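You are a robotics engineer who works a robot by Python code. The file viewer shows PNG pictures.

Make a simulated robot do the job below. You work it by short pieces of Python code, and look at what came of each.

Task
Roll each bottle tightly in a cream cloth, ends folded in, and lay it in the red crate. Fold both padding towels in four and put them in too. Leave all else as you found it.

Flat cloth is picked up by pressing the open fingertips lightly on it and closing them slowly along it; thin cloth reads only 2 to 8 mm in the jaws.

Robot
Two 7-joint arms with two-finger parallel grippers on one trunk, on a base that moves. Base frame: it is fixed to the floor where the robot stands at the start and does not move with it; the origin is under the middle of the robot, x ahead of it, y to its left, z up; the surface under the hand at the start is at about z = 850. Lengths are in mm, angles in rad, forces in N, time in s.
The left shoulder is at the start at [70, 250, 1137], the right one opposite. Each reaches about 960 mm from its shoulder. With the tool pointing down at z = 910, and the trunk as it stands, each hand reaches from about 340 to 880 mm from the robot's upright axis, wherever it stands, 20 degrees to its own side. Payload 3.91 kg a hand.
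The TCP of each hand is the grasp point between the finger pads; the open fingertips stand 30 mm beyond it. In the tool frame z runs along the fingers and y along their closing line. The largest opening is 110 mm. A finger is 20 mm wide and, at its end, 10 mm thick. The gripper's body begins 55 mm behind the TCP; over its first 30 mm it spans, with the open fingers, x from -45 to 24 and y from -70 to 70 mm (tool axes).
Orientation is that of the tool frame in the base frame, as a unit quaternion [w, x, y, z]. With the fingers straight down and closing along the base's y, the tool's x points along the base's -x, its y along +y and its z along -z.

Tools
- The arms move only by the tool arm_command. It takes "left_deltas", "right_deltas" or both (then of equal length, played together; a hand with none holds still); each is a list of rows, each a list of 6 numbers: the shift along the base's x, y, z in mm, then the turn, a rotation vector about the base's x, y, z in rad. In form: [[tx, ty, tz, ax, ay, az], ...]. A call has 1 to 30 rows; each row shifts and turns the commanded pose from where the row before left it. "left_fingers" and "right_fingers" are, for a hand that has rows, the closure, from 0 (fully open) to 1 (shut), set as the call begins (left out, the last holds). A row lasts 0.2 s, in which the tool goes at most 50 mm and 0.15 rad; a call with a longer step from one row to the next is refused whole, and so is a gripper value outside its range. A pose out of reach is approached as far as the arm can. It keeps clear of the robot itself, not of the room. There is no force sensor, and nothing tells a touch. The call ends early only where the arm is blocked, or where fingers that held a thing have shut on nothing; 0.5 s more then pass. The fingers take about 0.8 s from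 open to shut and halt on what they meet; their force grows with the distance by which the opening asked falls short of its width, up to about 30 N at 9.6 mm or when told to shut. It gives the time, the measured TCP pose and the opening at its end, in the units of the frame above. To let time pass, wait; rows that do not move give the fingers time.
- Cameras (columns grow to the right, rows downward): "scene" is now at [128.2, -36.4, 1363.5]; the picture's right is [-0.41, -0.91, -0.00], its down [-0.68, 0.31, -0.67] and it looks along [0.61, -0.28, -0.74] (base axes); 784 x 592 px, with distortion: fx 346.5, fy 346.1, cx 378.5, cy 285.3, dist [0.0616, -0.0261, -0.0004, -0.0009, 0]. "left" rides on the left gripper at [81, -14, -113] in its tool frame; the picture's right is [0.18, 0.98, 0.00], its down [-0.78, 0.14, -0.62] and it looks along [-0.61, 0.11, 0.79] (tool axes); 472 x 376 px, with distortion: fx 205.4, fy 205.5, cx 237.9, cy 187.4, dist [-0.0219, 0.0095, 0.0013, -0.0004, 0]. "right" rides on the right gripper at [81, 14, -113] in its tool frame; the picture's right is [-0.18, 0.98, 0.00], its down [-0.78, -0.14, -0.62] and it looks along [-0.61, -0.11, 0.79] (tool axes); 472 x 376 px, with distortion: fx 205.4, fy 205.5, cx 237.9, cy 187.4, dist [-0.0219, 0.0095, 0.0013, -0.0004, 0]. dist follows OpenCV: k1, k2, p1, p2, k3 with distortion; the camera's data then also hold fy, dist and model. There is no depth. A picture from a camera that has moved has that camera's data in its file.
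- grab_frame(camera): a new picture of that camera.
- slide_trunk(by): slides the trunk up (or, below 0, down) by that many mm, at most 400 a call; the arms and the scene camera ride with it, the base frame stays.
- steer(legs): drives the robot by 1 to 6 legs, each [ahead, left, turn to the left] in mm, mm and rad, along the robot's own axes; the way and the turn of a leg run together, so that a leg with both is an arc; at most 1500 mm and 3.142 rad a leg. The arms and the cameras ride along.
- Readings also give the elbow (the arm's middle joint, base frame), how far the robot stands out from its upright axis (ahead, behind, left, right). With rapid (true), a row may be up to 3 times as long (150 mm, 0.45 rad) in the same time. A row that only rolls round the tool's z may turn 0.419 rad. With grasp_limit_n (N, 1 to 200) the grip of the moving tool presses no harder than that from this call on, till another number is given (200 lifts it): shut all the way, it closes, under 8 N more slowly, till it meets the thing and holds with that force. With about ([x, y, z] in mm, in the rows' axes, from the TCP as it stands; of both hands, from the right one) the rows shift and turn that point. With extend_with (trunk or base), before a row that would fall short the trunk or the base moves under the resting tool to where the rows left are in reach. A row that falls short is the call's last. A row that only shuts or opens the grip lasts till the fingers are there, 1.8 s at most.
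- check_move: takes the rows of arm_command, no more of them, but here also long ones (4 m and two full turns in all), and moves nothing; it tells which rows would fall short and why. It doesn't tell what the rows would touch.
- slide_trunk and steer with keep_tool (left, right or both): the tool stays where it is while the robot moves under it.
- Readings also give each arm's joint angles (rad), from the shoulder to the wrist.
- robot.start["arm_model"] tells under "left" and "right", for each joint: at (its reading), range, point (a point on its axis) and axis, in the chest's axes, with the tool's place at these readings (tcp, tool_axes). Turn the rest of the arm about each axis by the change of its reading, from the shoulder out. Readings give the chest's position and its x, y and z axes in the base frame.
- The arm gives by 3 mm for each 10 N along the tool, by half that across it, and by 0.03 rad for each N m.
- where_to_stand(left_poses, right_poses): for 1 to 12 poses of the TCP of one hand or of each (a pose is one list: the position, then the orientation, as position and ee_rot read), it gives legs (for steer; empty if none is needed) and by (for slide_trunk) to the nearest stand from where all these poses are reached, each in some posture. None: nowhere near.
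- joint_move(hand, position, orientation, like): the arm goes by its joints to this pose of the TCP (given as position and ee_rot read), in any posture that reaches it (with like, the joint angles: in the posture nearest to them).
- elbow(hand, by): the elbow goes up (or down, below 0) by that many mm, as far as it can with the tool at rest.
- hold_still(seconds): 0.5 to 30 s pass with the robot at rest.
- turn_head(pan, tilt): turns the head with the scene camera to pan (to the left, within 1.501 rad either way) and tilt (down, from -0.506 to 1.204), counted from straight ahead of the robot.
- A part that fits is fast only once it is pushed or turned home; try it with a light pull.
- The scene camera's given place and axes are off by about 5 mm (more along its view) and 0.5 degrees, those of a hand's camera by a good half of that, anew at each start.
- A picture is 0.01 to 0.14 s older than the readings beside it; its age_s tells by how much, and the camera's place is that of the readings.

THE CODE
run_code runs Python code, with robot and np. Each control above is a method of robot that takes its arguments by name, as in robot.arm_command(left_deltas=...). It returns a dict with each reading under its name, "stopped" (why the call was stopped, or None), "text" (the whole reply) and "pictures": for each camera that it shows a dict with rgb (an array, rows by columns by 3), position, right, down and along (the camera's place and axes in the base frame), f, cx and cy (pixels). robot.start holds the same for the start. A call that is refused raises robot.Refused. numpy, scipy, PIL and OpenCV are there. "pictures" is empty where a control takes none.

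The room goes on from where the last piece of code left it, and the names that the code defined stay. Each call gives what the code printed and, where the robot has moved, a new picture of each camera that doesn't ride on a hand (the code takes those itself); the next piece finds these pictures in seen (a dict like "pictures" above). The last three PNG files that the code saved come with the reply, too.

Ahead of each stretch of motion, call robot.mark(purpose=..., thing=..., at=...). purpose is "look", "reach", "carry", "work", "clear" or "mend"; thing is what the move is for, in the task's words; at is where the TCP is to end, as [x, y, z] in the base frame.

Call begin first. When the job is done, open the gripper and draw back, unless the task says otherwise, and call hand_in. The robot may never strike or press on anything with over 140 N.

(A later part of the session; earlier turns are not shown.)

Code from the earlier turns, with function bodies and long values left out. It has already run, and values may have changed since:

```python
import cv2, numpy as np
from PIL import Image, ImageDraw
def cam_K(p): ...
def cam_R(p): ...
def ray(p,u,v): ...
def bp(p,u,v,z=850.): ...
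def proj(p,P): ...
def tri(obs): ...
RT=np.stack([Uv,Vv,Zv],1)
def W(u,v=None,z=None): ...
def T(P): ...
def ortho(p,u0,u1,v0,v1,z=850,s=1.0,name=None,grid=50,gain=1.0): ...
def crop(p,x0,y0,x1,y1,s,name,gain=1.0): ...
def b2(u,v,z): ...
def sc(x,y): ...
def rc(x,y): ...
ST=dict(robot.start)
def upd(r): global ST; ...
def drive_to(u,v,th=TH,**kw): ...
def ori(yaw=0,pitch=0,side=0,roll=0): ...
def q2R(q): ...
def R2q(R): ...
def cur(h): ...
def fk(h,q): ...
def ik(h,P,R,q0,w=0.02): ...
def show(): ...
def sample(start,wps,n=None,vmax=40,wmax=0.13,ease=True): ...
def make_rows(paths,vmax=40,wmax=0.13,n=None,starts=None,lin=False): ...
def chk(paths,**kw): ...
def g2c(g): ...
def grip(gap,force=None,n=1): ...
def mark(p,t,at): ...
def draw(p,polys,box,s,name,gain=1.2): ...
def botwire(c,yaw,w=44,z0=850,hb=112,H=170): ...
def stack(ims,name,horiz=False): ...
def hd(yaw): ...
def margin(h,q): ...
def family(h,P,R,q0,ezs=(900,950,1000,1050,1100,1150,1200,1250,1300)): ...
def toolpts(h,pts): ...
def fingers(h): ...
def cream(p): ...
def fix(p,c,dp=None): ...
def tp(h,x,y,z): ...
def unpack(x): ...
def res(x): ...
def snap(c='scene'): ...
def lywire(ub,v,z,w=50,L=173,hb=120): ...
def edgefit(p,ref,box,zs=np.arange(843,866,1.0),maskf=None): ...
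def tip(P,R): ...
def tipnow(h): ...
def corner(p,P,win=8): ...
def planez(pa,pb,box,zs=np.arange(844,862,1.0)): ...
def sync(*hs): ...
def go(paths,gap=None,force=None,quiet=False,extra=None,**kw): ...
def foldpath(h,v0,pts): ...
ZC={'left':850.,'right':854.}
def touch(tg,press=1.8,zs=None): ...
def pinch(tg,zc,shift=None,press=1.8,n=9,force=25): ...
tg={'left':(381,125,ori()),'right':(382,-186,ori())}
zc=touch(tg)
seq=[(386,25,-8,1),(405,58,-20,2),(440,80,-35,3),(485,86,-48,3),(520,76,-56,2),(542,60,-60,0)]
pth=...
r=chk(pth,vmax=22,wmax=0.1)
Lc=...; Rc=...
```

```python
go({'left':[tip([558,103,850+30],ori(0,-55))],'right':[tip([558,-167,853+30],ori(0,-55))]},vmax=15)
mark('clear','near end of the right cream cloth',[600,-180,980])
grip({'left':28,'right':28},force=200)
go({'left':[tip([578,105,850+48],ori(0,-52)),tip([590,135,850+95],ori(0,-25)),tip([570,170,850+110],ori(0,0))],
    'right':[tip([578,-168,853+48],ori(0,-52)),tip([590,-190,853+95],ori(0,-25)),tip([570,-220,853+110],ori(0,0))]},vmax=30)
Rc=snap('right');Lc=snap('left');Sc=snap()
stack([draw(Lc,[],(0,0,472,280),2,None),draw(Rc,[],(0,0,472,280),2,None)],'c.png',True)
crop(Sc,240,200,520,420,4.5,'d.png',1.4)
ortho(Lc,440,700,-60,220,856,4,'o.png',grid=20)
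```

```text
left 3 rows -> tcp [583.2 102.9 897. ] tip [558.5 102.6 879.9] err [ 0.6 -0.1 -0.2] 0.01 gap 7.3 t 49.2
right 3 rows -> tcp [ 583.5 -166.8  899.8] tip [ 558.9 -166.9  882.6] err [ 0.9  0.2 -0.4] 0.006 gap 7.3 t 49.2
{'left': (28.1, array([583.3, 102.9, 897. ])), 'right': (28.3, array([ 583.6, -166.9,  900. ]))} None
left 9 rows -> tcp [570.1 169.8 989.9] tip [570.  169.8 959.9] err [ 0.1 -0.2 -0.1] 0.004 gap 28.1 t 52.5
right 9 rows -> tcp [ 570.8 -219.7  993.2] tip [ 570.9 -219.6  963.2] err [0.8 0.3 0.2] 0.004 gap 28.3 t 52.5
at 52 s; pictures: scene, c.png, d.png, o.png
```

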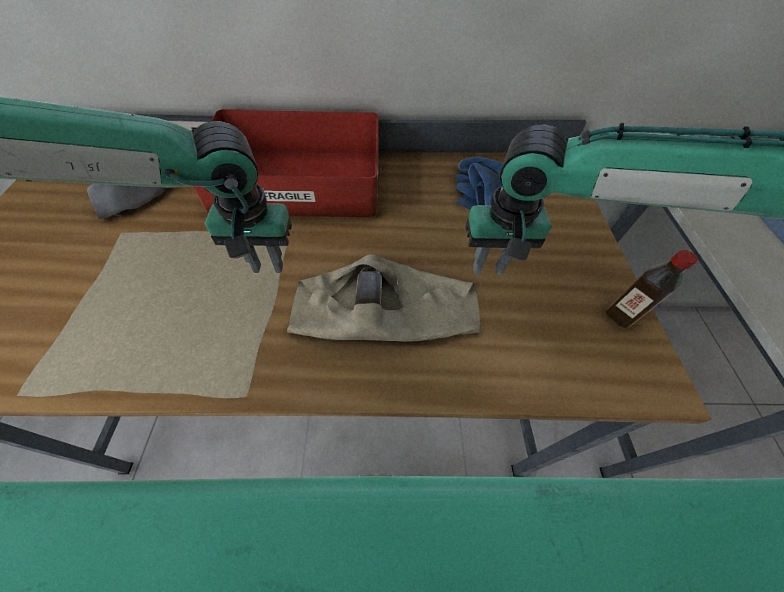

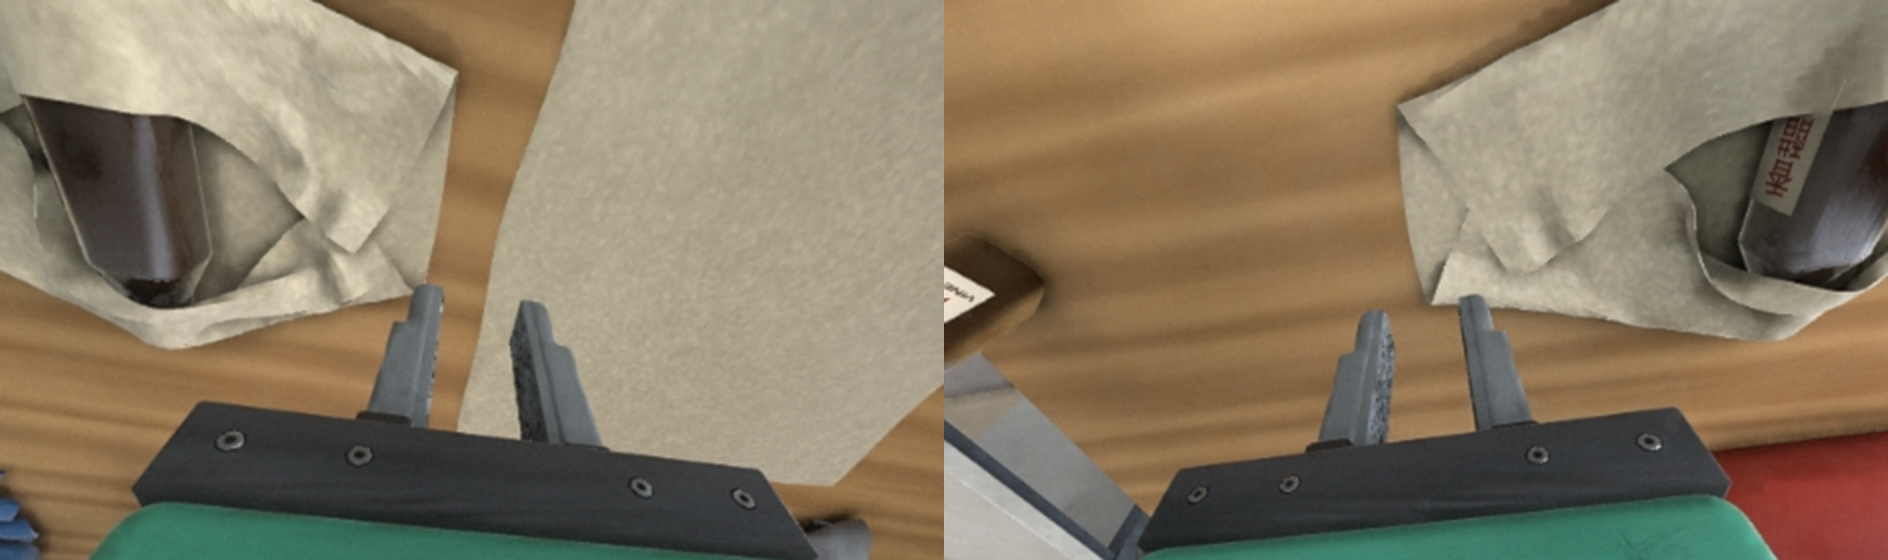

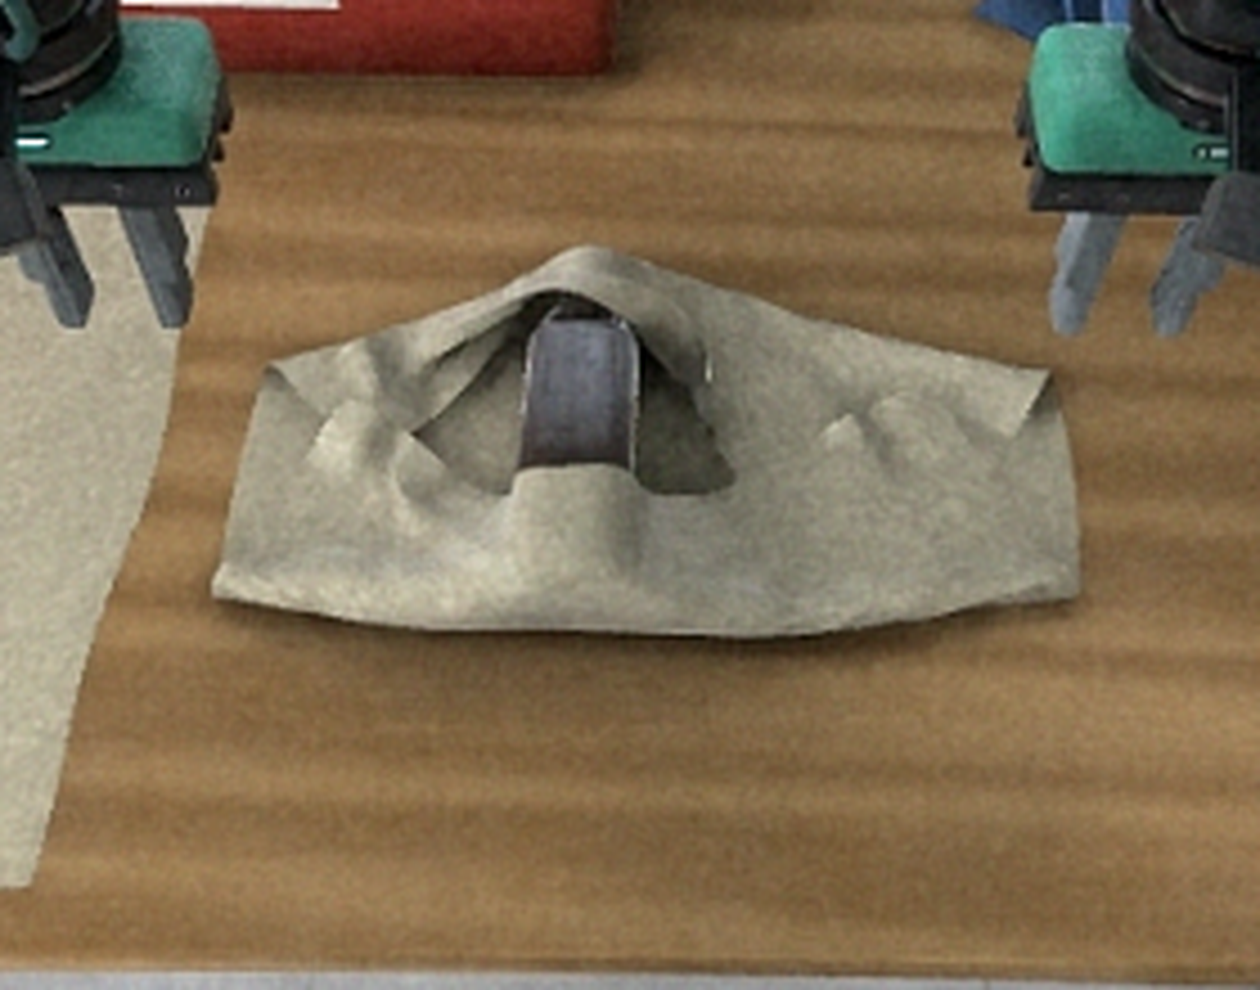

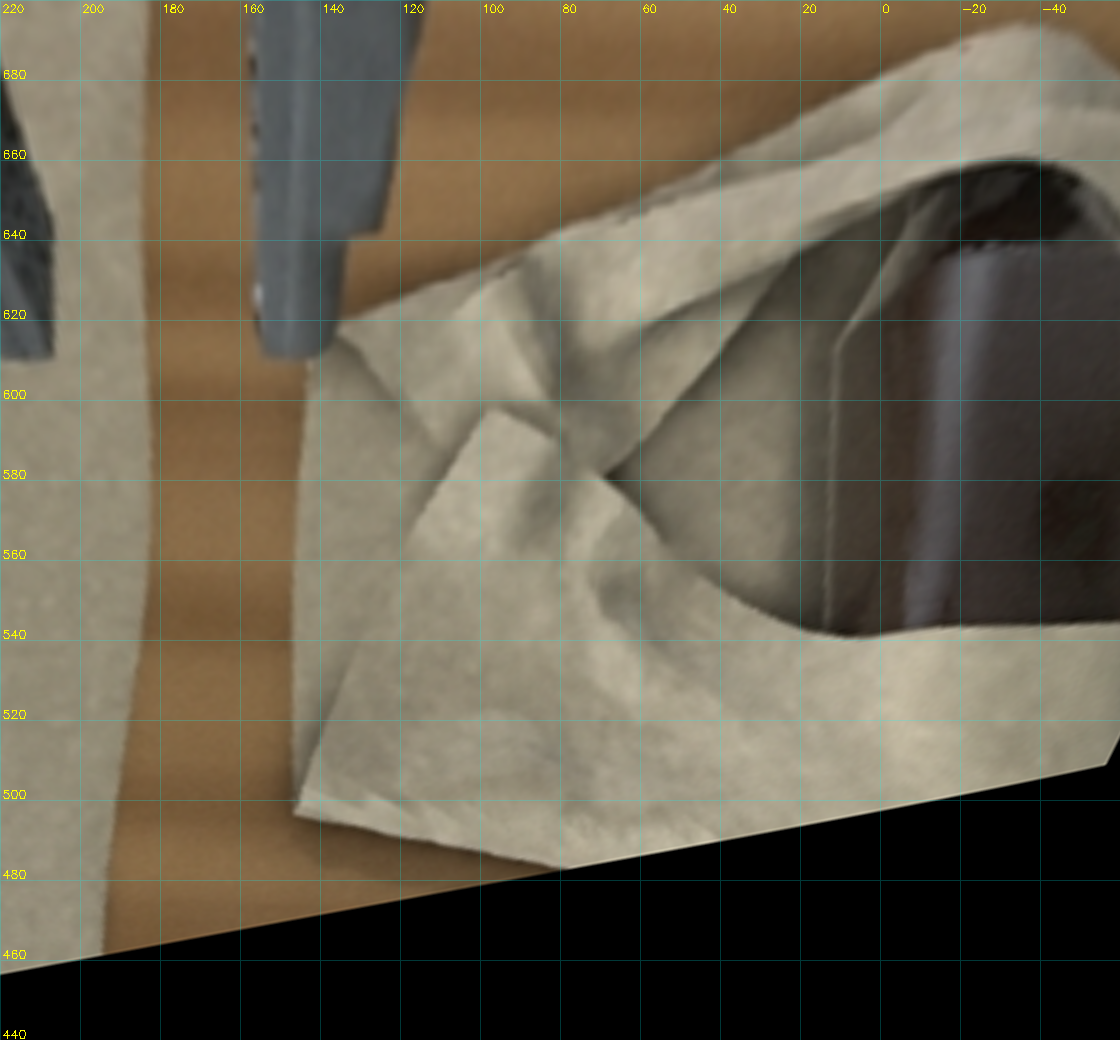

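```python
R90=lambda p=0:ori(90,p)
pth={'right':[tip([572,-60,975],ori(40,0)),tip([574,90,950],ori(82,0)),tip([575,134,895],R90())],
     'left':[tip([575,270,985],ori()),tip([580,350,1000],ori()),tip([580,370,1005],ori())]}
def att(v,z,p,u=575,zo=852):
    R=R90(p); return tip(np.array([u,v,zo+z])-10*R[:,0],R)
fold1=[att(121,25,6),att(103,60,16),att(73,88,28),att(39,100,40),att(5,96,50),att(-15,78,56),att(-23,63,58)]
r=chk({'right':pth['right']+[tip([575,136,852],R90())]+fold1})
if 'every row' in r['text']:
    mark('reach','left end of the right cream cloth',[575,136,882])
    go(pth,gap={'right':32});show()
    Rb=snap('right');Sc=snap()
    ortho(Rb,470,680,-40,220,853,4.5,'o.png',grid=10)
```

```text
24 rows: right hand would fall short: row 13, 14, 15 (row 13: the arm would meet the other arm; short by 37.0 mm and 0.087 rad; another posture of the arm reaches the last pose; with extend_with the robot looks for a place from which the rows are in reach)
at 52 s; pictures: scene
```

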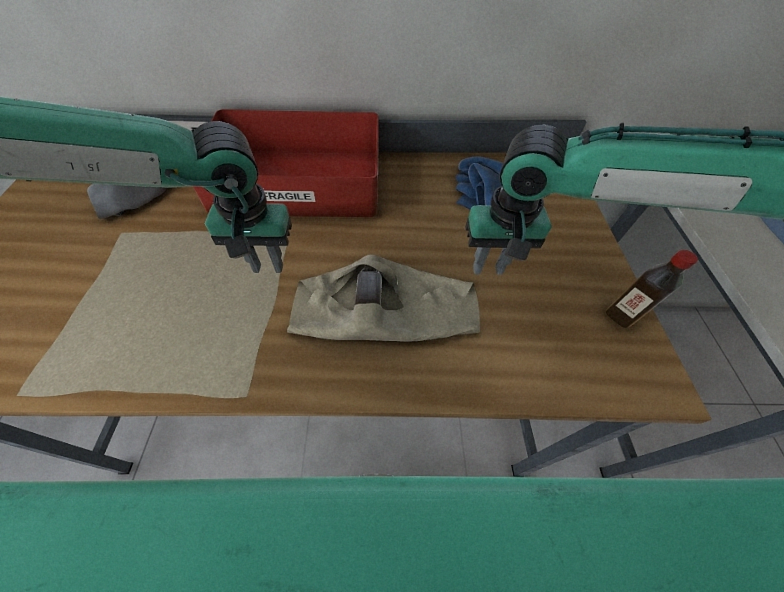

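```python
r=chk(pth)
if 'every row' in r['text']:
    mark('reach','left end of the right cream cloth',[575,136,882])
    go(pth,gap={'right':32});show()
    Rb=snap('right');Sc=snap()
    ortho(Rb,470,680,-40,220,853,4.5,'o.png',grid=10)
    chk({'right':[tip([575,136,852],R90())]+fold1})
```

```text
14 rows: every row is in reach
right 14 rows -> tcp [576.3 134.5 924.8] tip [576.3 134.5 894.8] err [ 1.3  0.5 -0.2] 0.003 gap 32.2 t 56.3
left 14 rows -> tcp [ 580.1  371.4 1034.7] tip [ 580.   371.4 1004.7] err [ 0.1  1.4 -0.3] 0.004 gap 28.1 t 56.3
left [ 580.1  371.4 1034.7] z-axis [-0.  0. -1.] y-axis [-0.  1.  0.] gap 28.1 q [ 2.    1.14 -2.12  1.9  -1.45  1.38 -2.46] elb [ 282.  582. 1298.]
right [576.3 134.5 924.8] z-axis [-0.  0. -1.] y-axis [-1.  0.  0.] gap 32.2 q [ 1.49 -0.07 -1.77  1.39  1.52 -1.36 -0.09] elb [ 518. -226. 1195.]
10 rows: every row is in reach
at 56 s; pictures: scene, o.png
```

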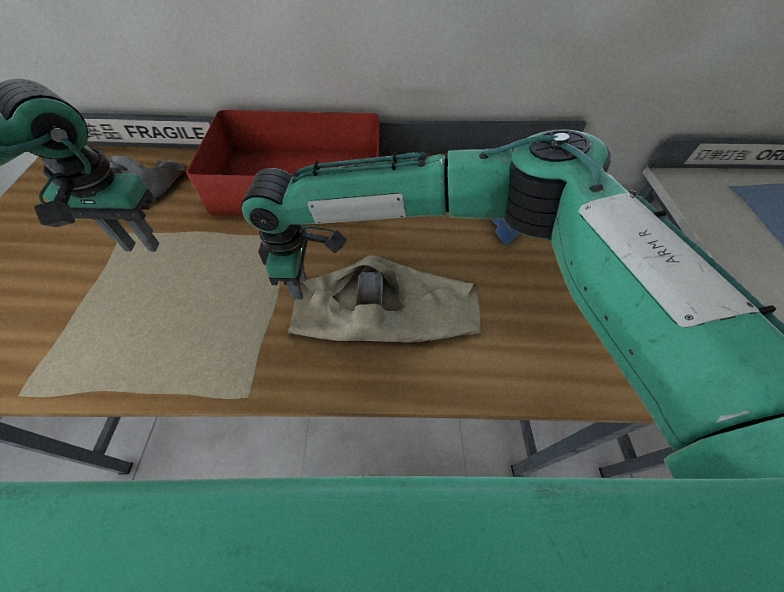

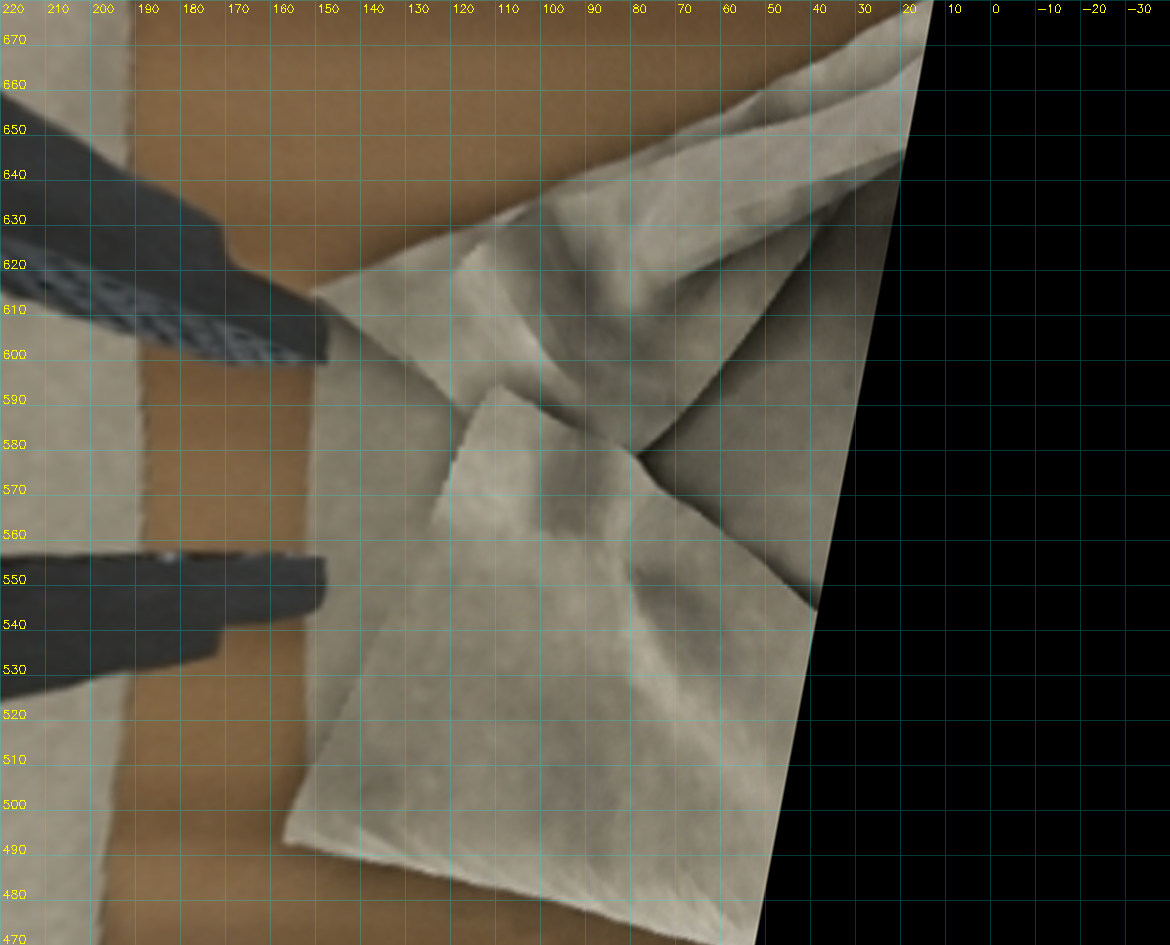

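```python
tg={'right':(570,143,R90())}
zc=touch(tg,zs={'right':853.5})
mark('work','left end of the right cream cloth',[570,143,882])
pinch(tg,zc,n=7)
Rc=snap('right');crop(Rc,100,20,380,240,4,'c.png',1.3)
```

```text
contact {'right': 854.5} cmd {'right': 851.0}
slow {'right': 2.1}
{'right': (1.8, array([571.2, 143.8, 884.8]))} None
at 61 s; pictures: scene, c.png
```

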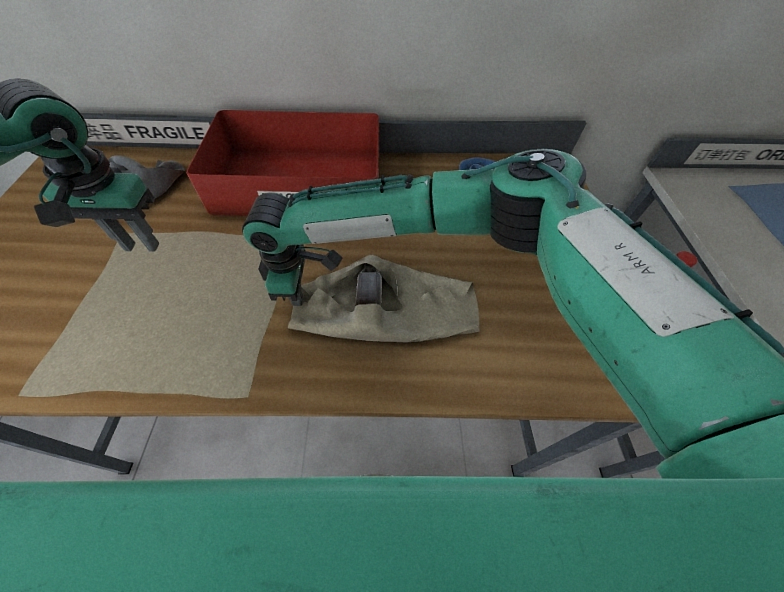

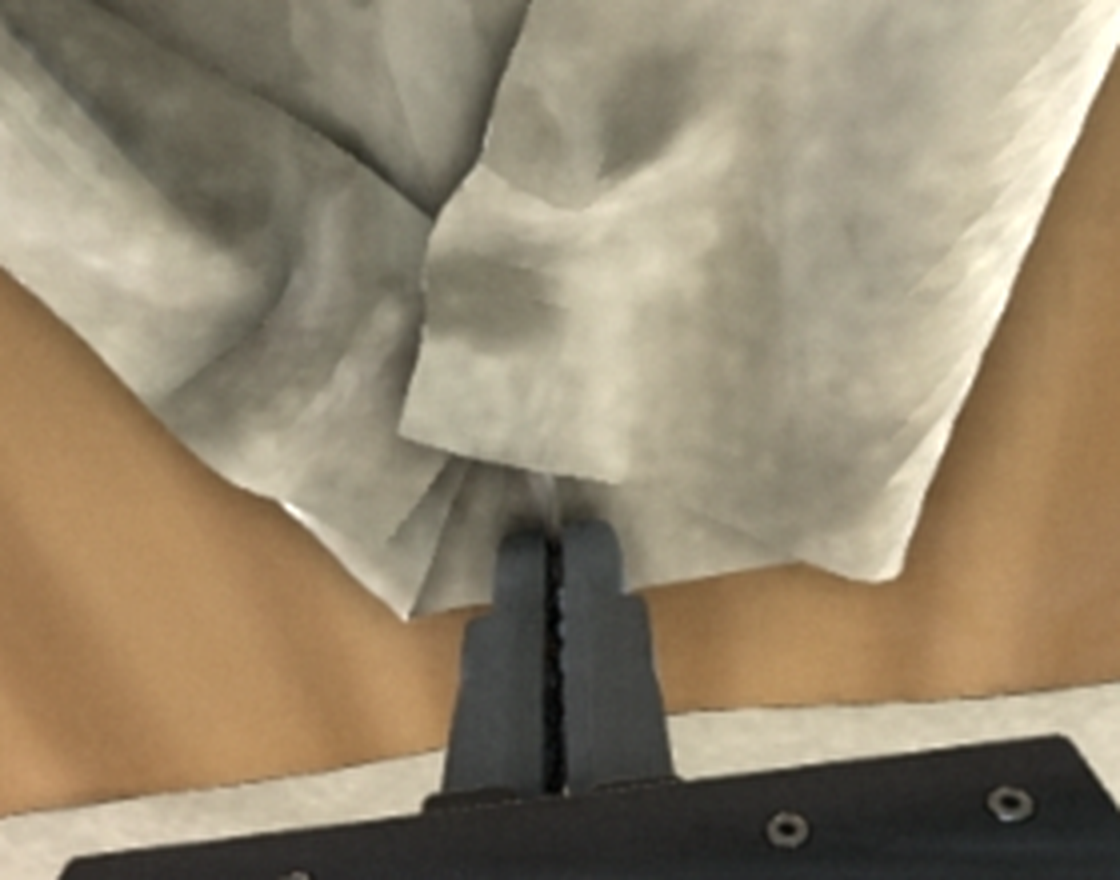

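```python
def att(v,z,p,u=570,zo=854):
    R=R90(p); return tip(np.array([u,v,zo+z])-10*R[:,0],R)
mark('work','left end of the right cream cloth',att(-20,63,58)[0])
go({'right':[att(127,25,6)]},vmax=15)
Rc=snap('right');crop(Rc,100,20,380,240,4,'c.png',1.3)
```

```text
right 2 rows -> tcp [570.8 135.3 909.3] tip [570.9 138.3 879.4] err [ 0.8  1.5 -0.6] 0.007 gap 1.8 t 62.2
at 62 s; pictures: scene, c.png
```

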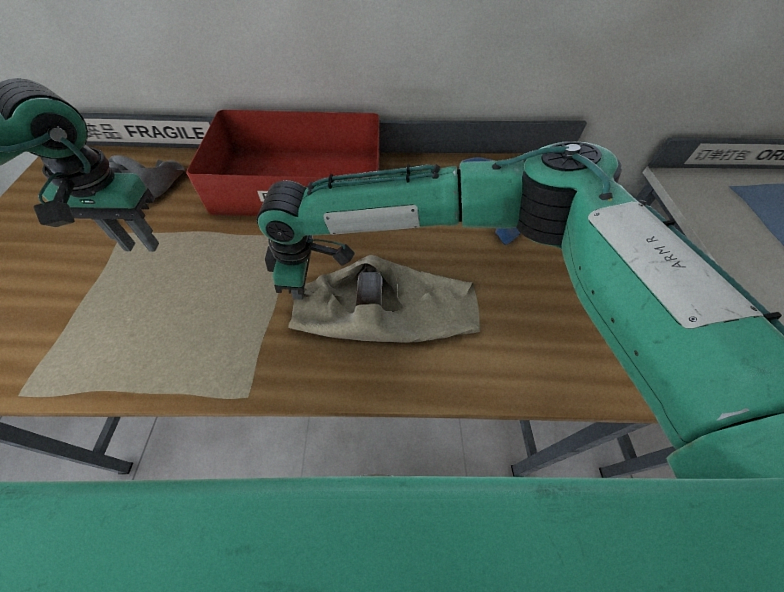

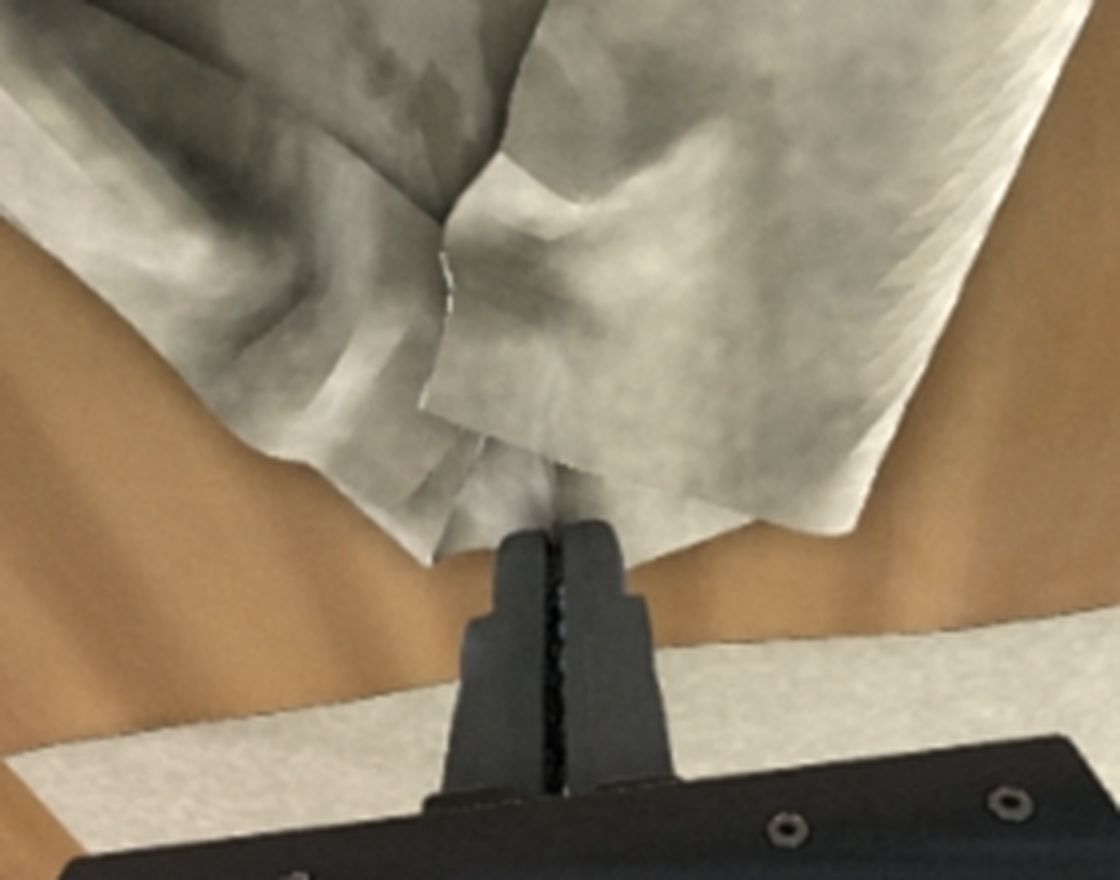

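```python
go({'right':[att(108,60,16),att(77,88,28),att(42,100,40),att(8,96,50),att(-13,80,56),att(-24,66,58)]},vmax=20,wmax=0.1)
Rc=snap('right');crop(Rc,0,0,472,280,2.5,'c.png',1.2);Sc=snap();crop(Sc,240,200,520,420,4.5,'d.png',1.4)
Lc=snap('left');crop(Lc,0,0,236,200,4,'e.png',1.2)
```

```text
right 12 rows -> tcp [570.4 -44.6 943.9] tip [570.5 -19.1 928.1] err [ 0.4 -0.5 -0.5] 0.006 gap 1.8 t 65.1
at 65 s; pictures: scene, c.png, d.png, e.png
```

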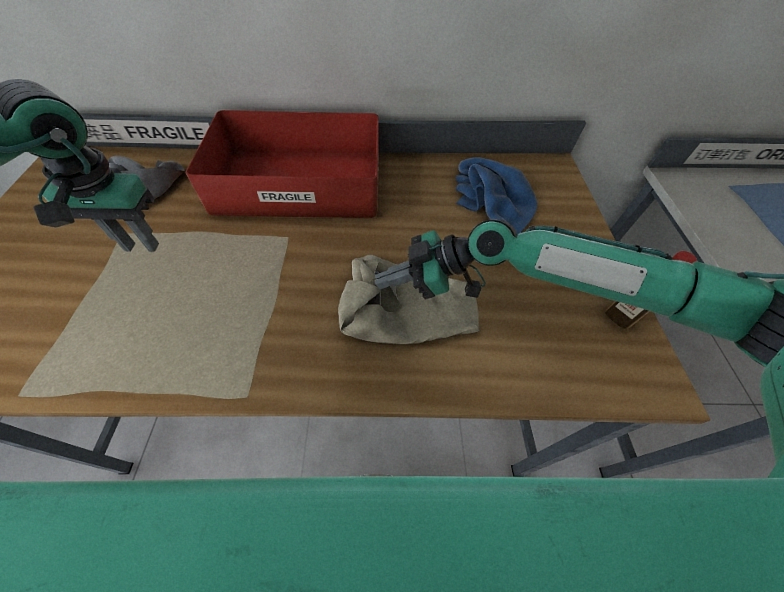

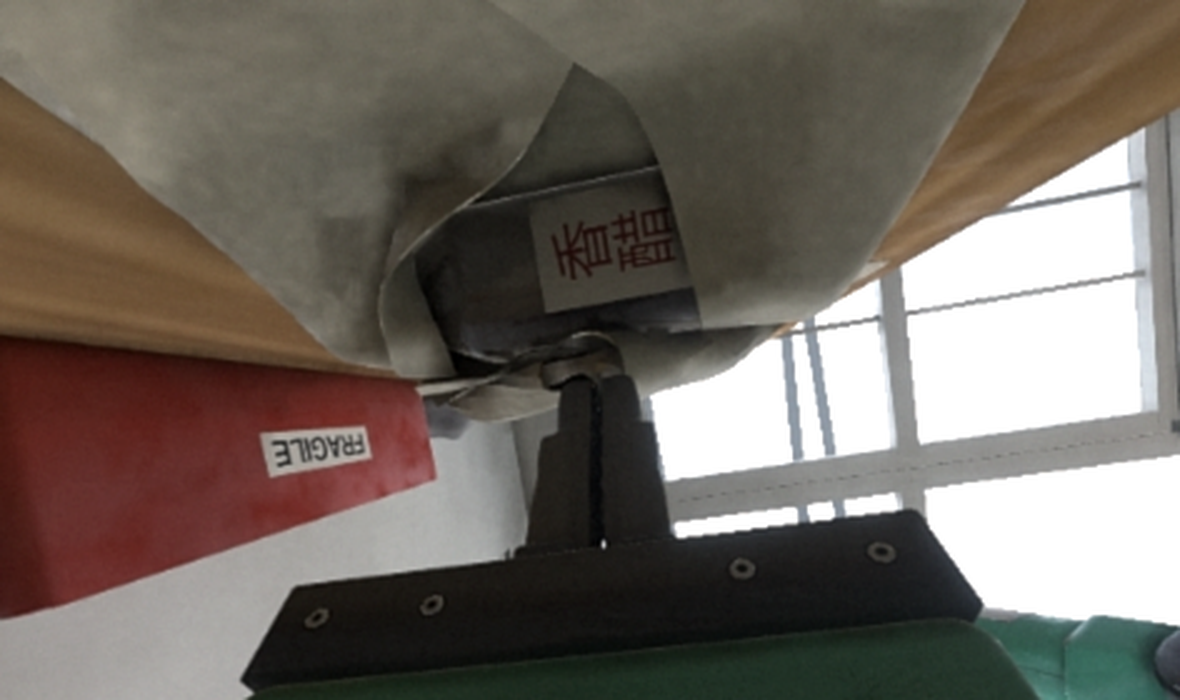

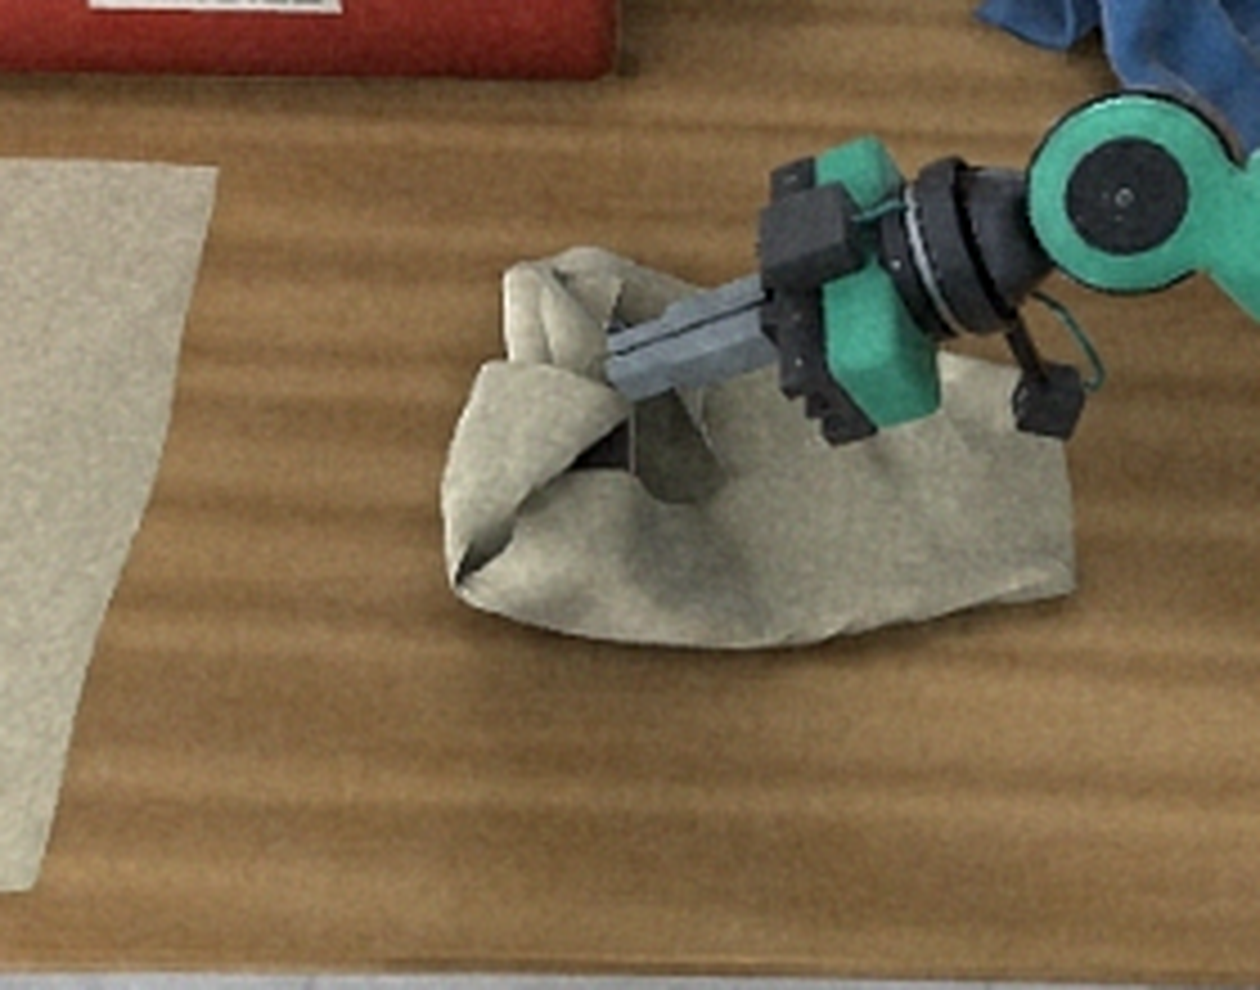

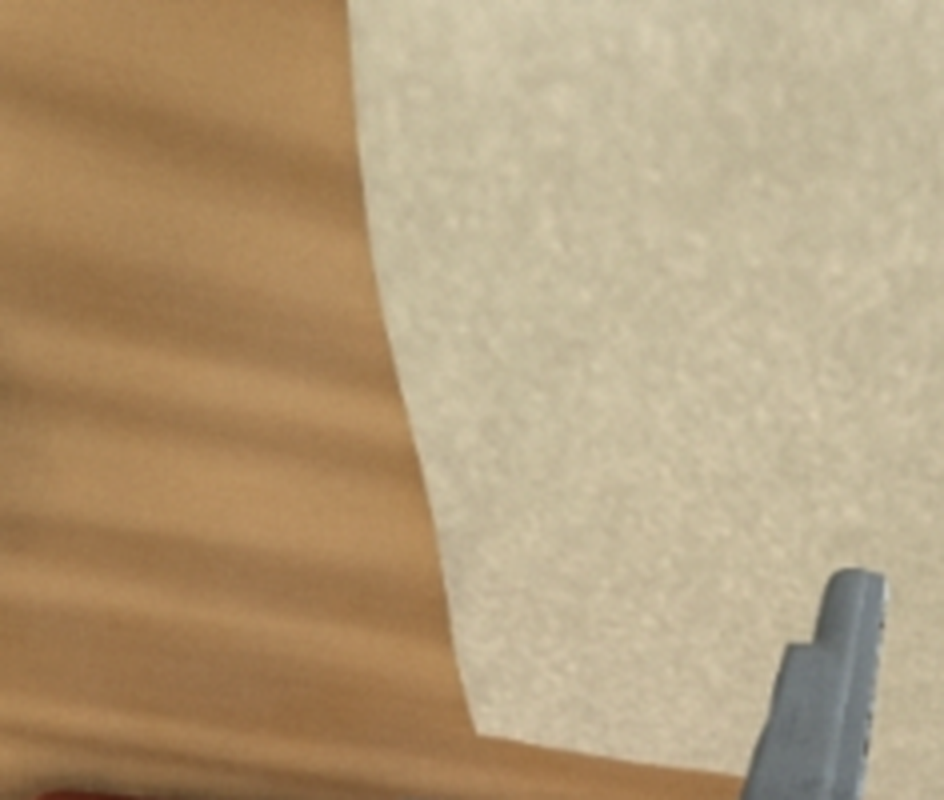

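```python
go({'right':[att(-36,60,57),att(-42,52,55)]},vmax=10)
Rd=snap('right');crop(Rd,0,0,472,280,2.5,'c.png',1.2);Sd=snap();crop(Sd,240,200,520,420,4.5,'d.png',1.4)
for p in (Rc,Rd): pass
def side(p,v,name=None):
    us=np.arange(700,440,-0.25); zs=np.arange(960,830,-0.25); ZZ,UU=np.meshgrid(zs,us,indexing='ij')
    P=np.stack([UU.ravel(),np.full(UU.size,v),ZZ.ravel()],1)@RT.T
    uv=proj(p,P).astype(np.float32).reshape(len(zs),len(us),2); im=cv2.remap(p['rgb'],uv[...,0],uv[...,1],cv2.INTER_CUBIC); im=np.clip(im*1.6,0,255).astype(np.uint8)
    for z in range(840,960,20): cv2.line(im,(0,(960-z)*4),(im.shape[1],(960-z)*4),(0,255,255),1); cv2.putText(im,str(z),(2,(960-z)*4-2),0,0.4,(255,255,0),1)
    for u in range(460,700,20): cv2.putText(im,str(u),((700-u)*4,12),0,0.4,(255,255,0),1); cv2.line(im,((700-u)*4,12),((700-u)*4,24),(0,255,255),1)
    return Image.fromarray(im)
stack([side(Rc,-26),side(Rd,-26)],'e.png')
```

```text
right 3 rows -> tcp [571.2 -61.1 930.8] tip [571.2 -36.5 913.7] err [ 1.2 -0.3 -0.6] 0.008 gap 1.8 t 66.1
at 66 s; pictures: scene, c.png, d.png, e.png
```

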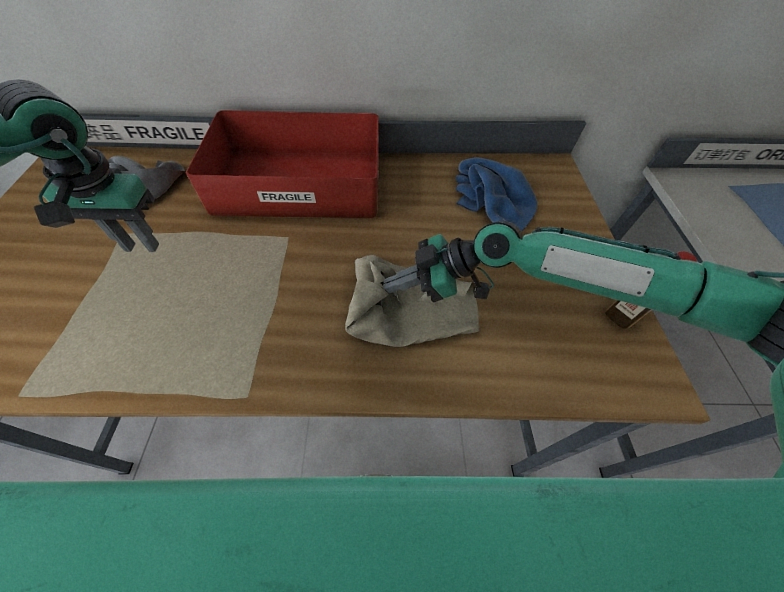

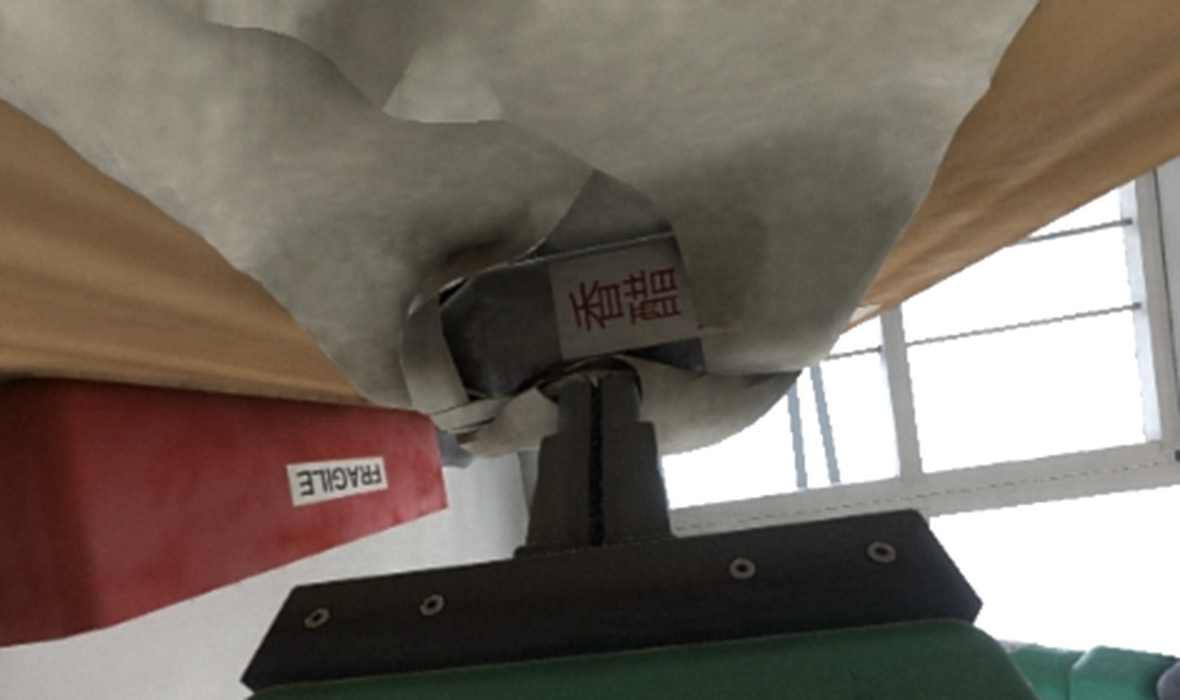

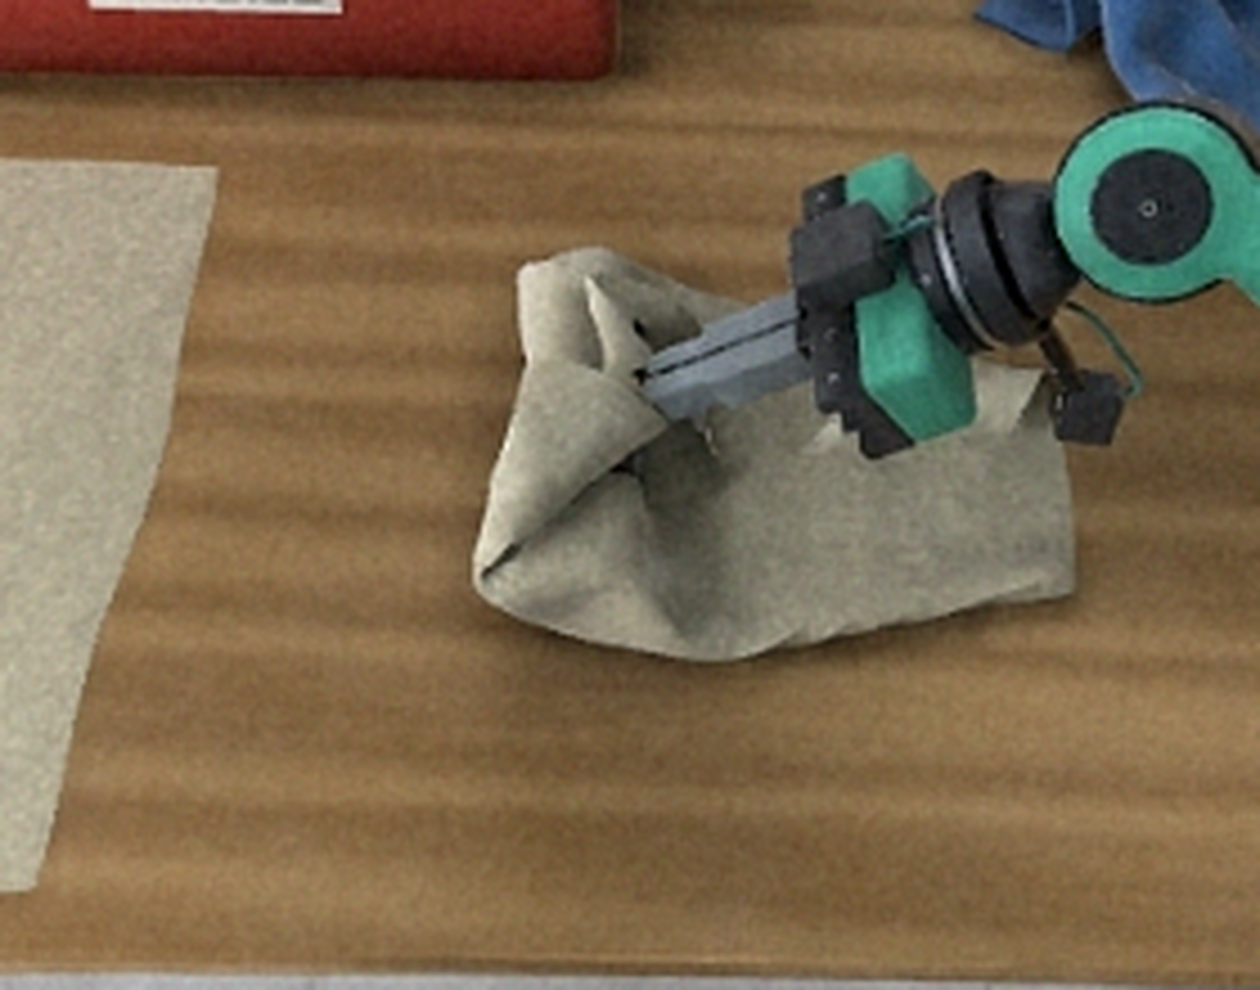

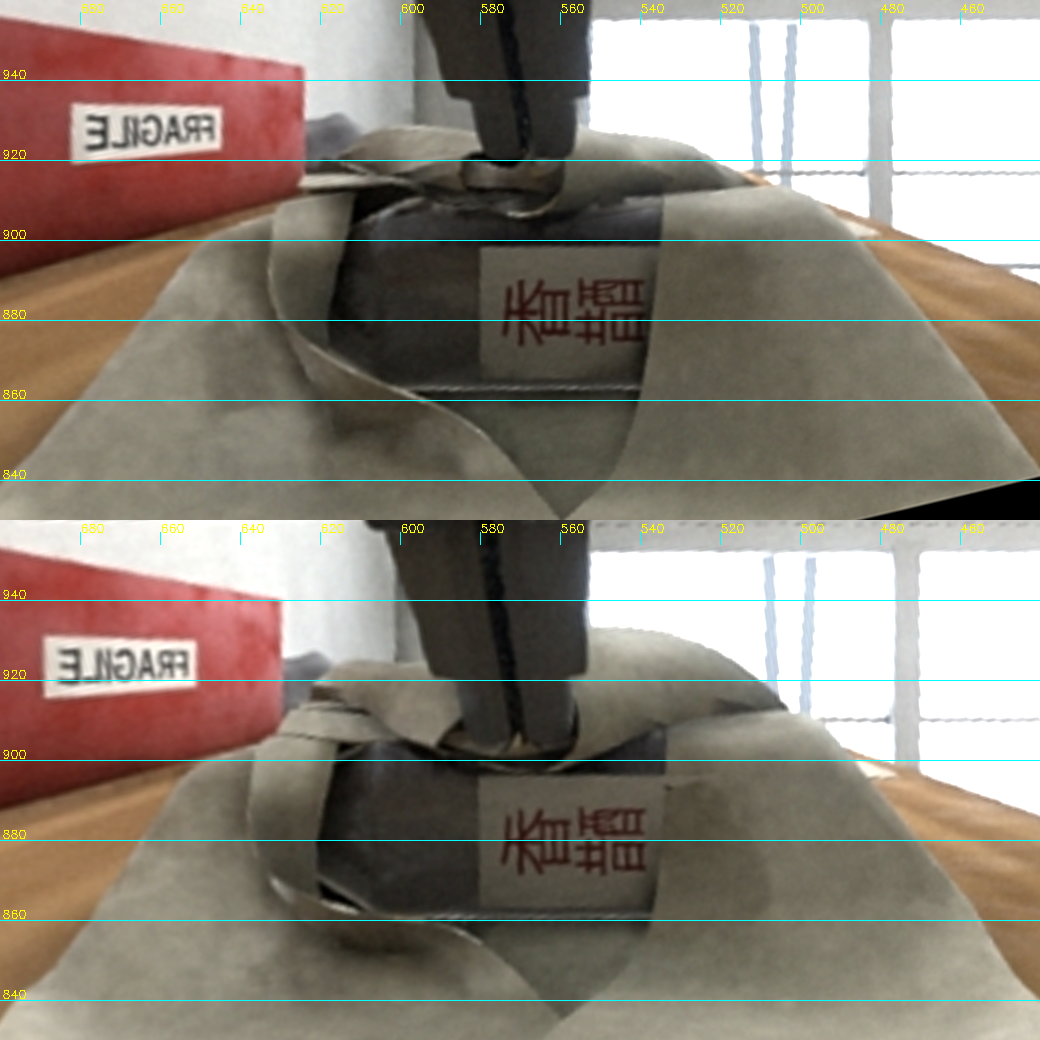

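```python
mark('work','first bottle in its cream cloth',att(-110,12,45)[0])
go({'right':[att(-53,48,54),att(-65,40,52),att(-76,30,50),att(-88,22,47)]},vmax=9)
Rd=snap('right');crop(Rd,0,0,472,280,2.5,'c.png',1.4);Sd=snap();crop(Sd,240,200,520,420,4.5,'d.png',1.4)
```

```text
right 6 rows -> tcp [ 570.7 -103.7  903.5] tip [570.9 -81.7 883.1] err [ 0.7 -0.6 -0.3] 0.007 gap 1.8 t 68.0
at 68 s; pictures: scene, c.png, d.png
```

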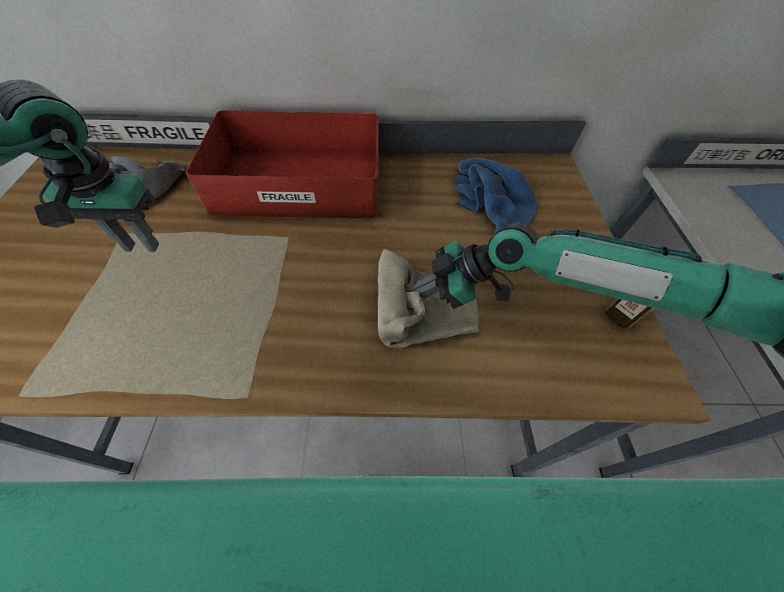

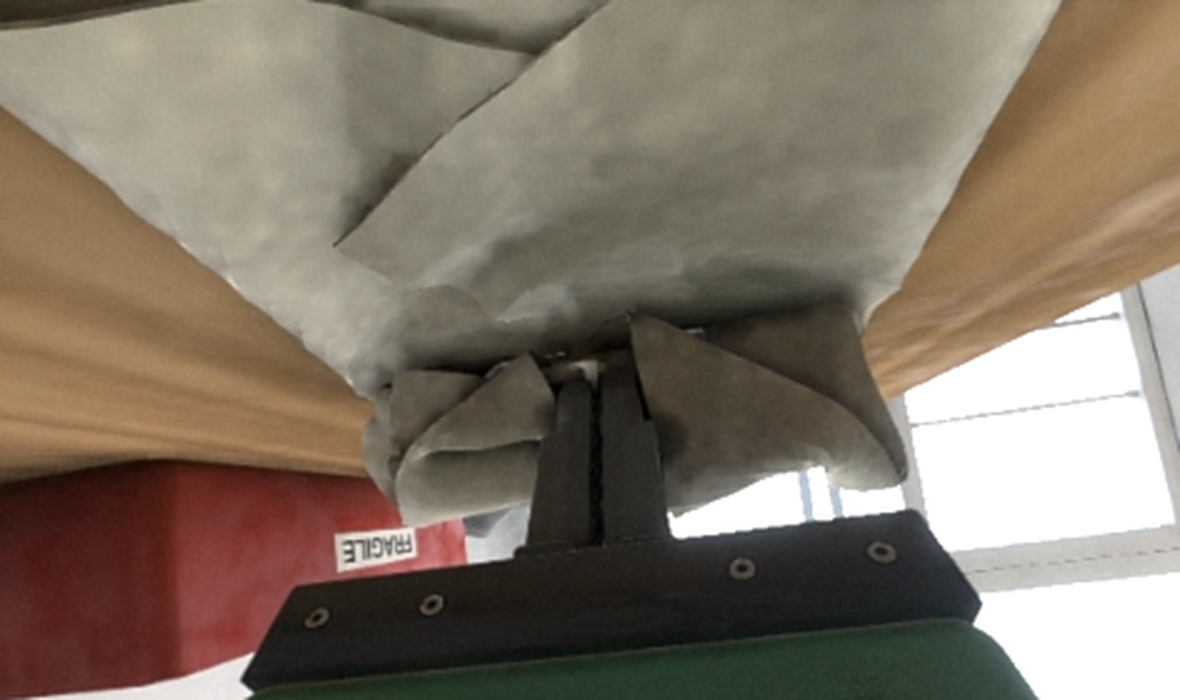

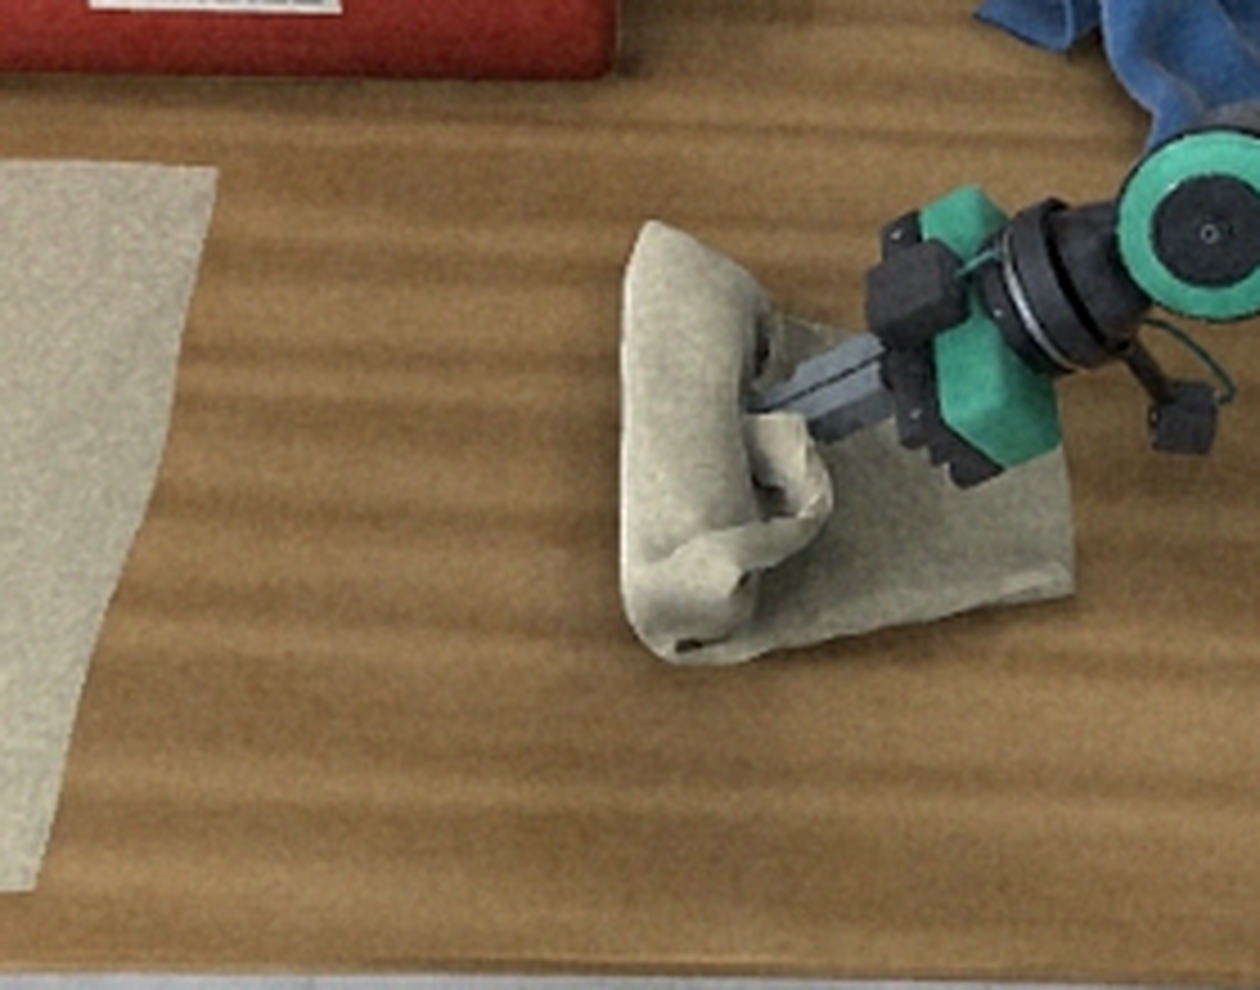

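```python
go({'right':[att(-98,16,45),att(-106,13,44)]},vmax=9)
Rd=snap('right');crop(Rd,0,0,472,280,2.5,'c.png',1.4);Sd=snap();crop(Sd,330,220,500,370,7,'d.png',1.4)
```

```text
right 3 rows -> tcp [ 571.1 -119.5  894.4] tip [571.3 -98.6 872.9] err [ 1.1  0.2 -1.1] 0.007 gap 1.8 t 69.1
at 69 s; pictures: scene, c.png, d.png
```

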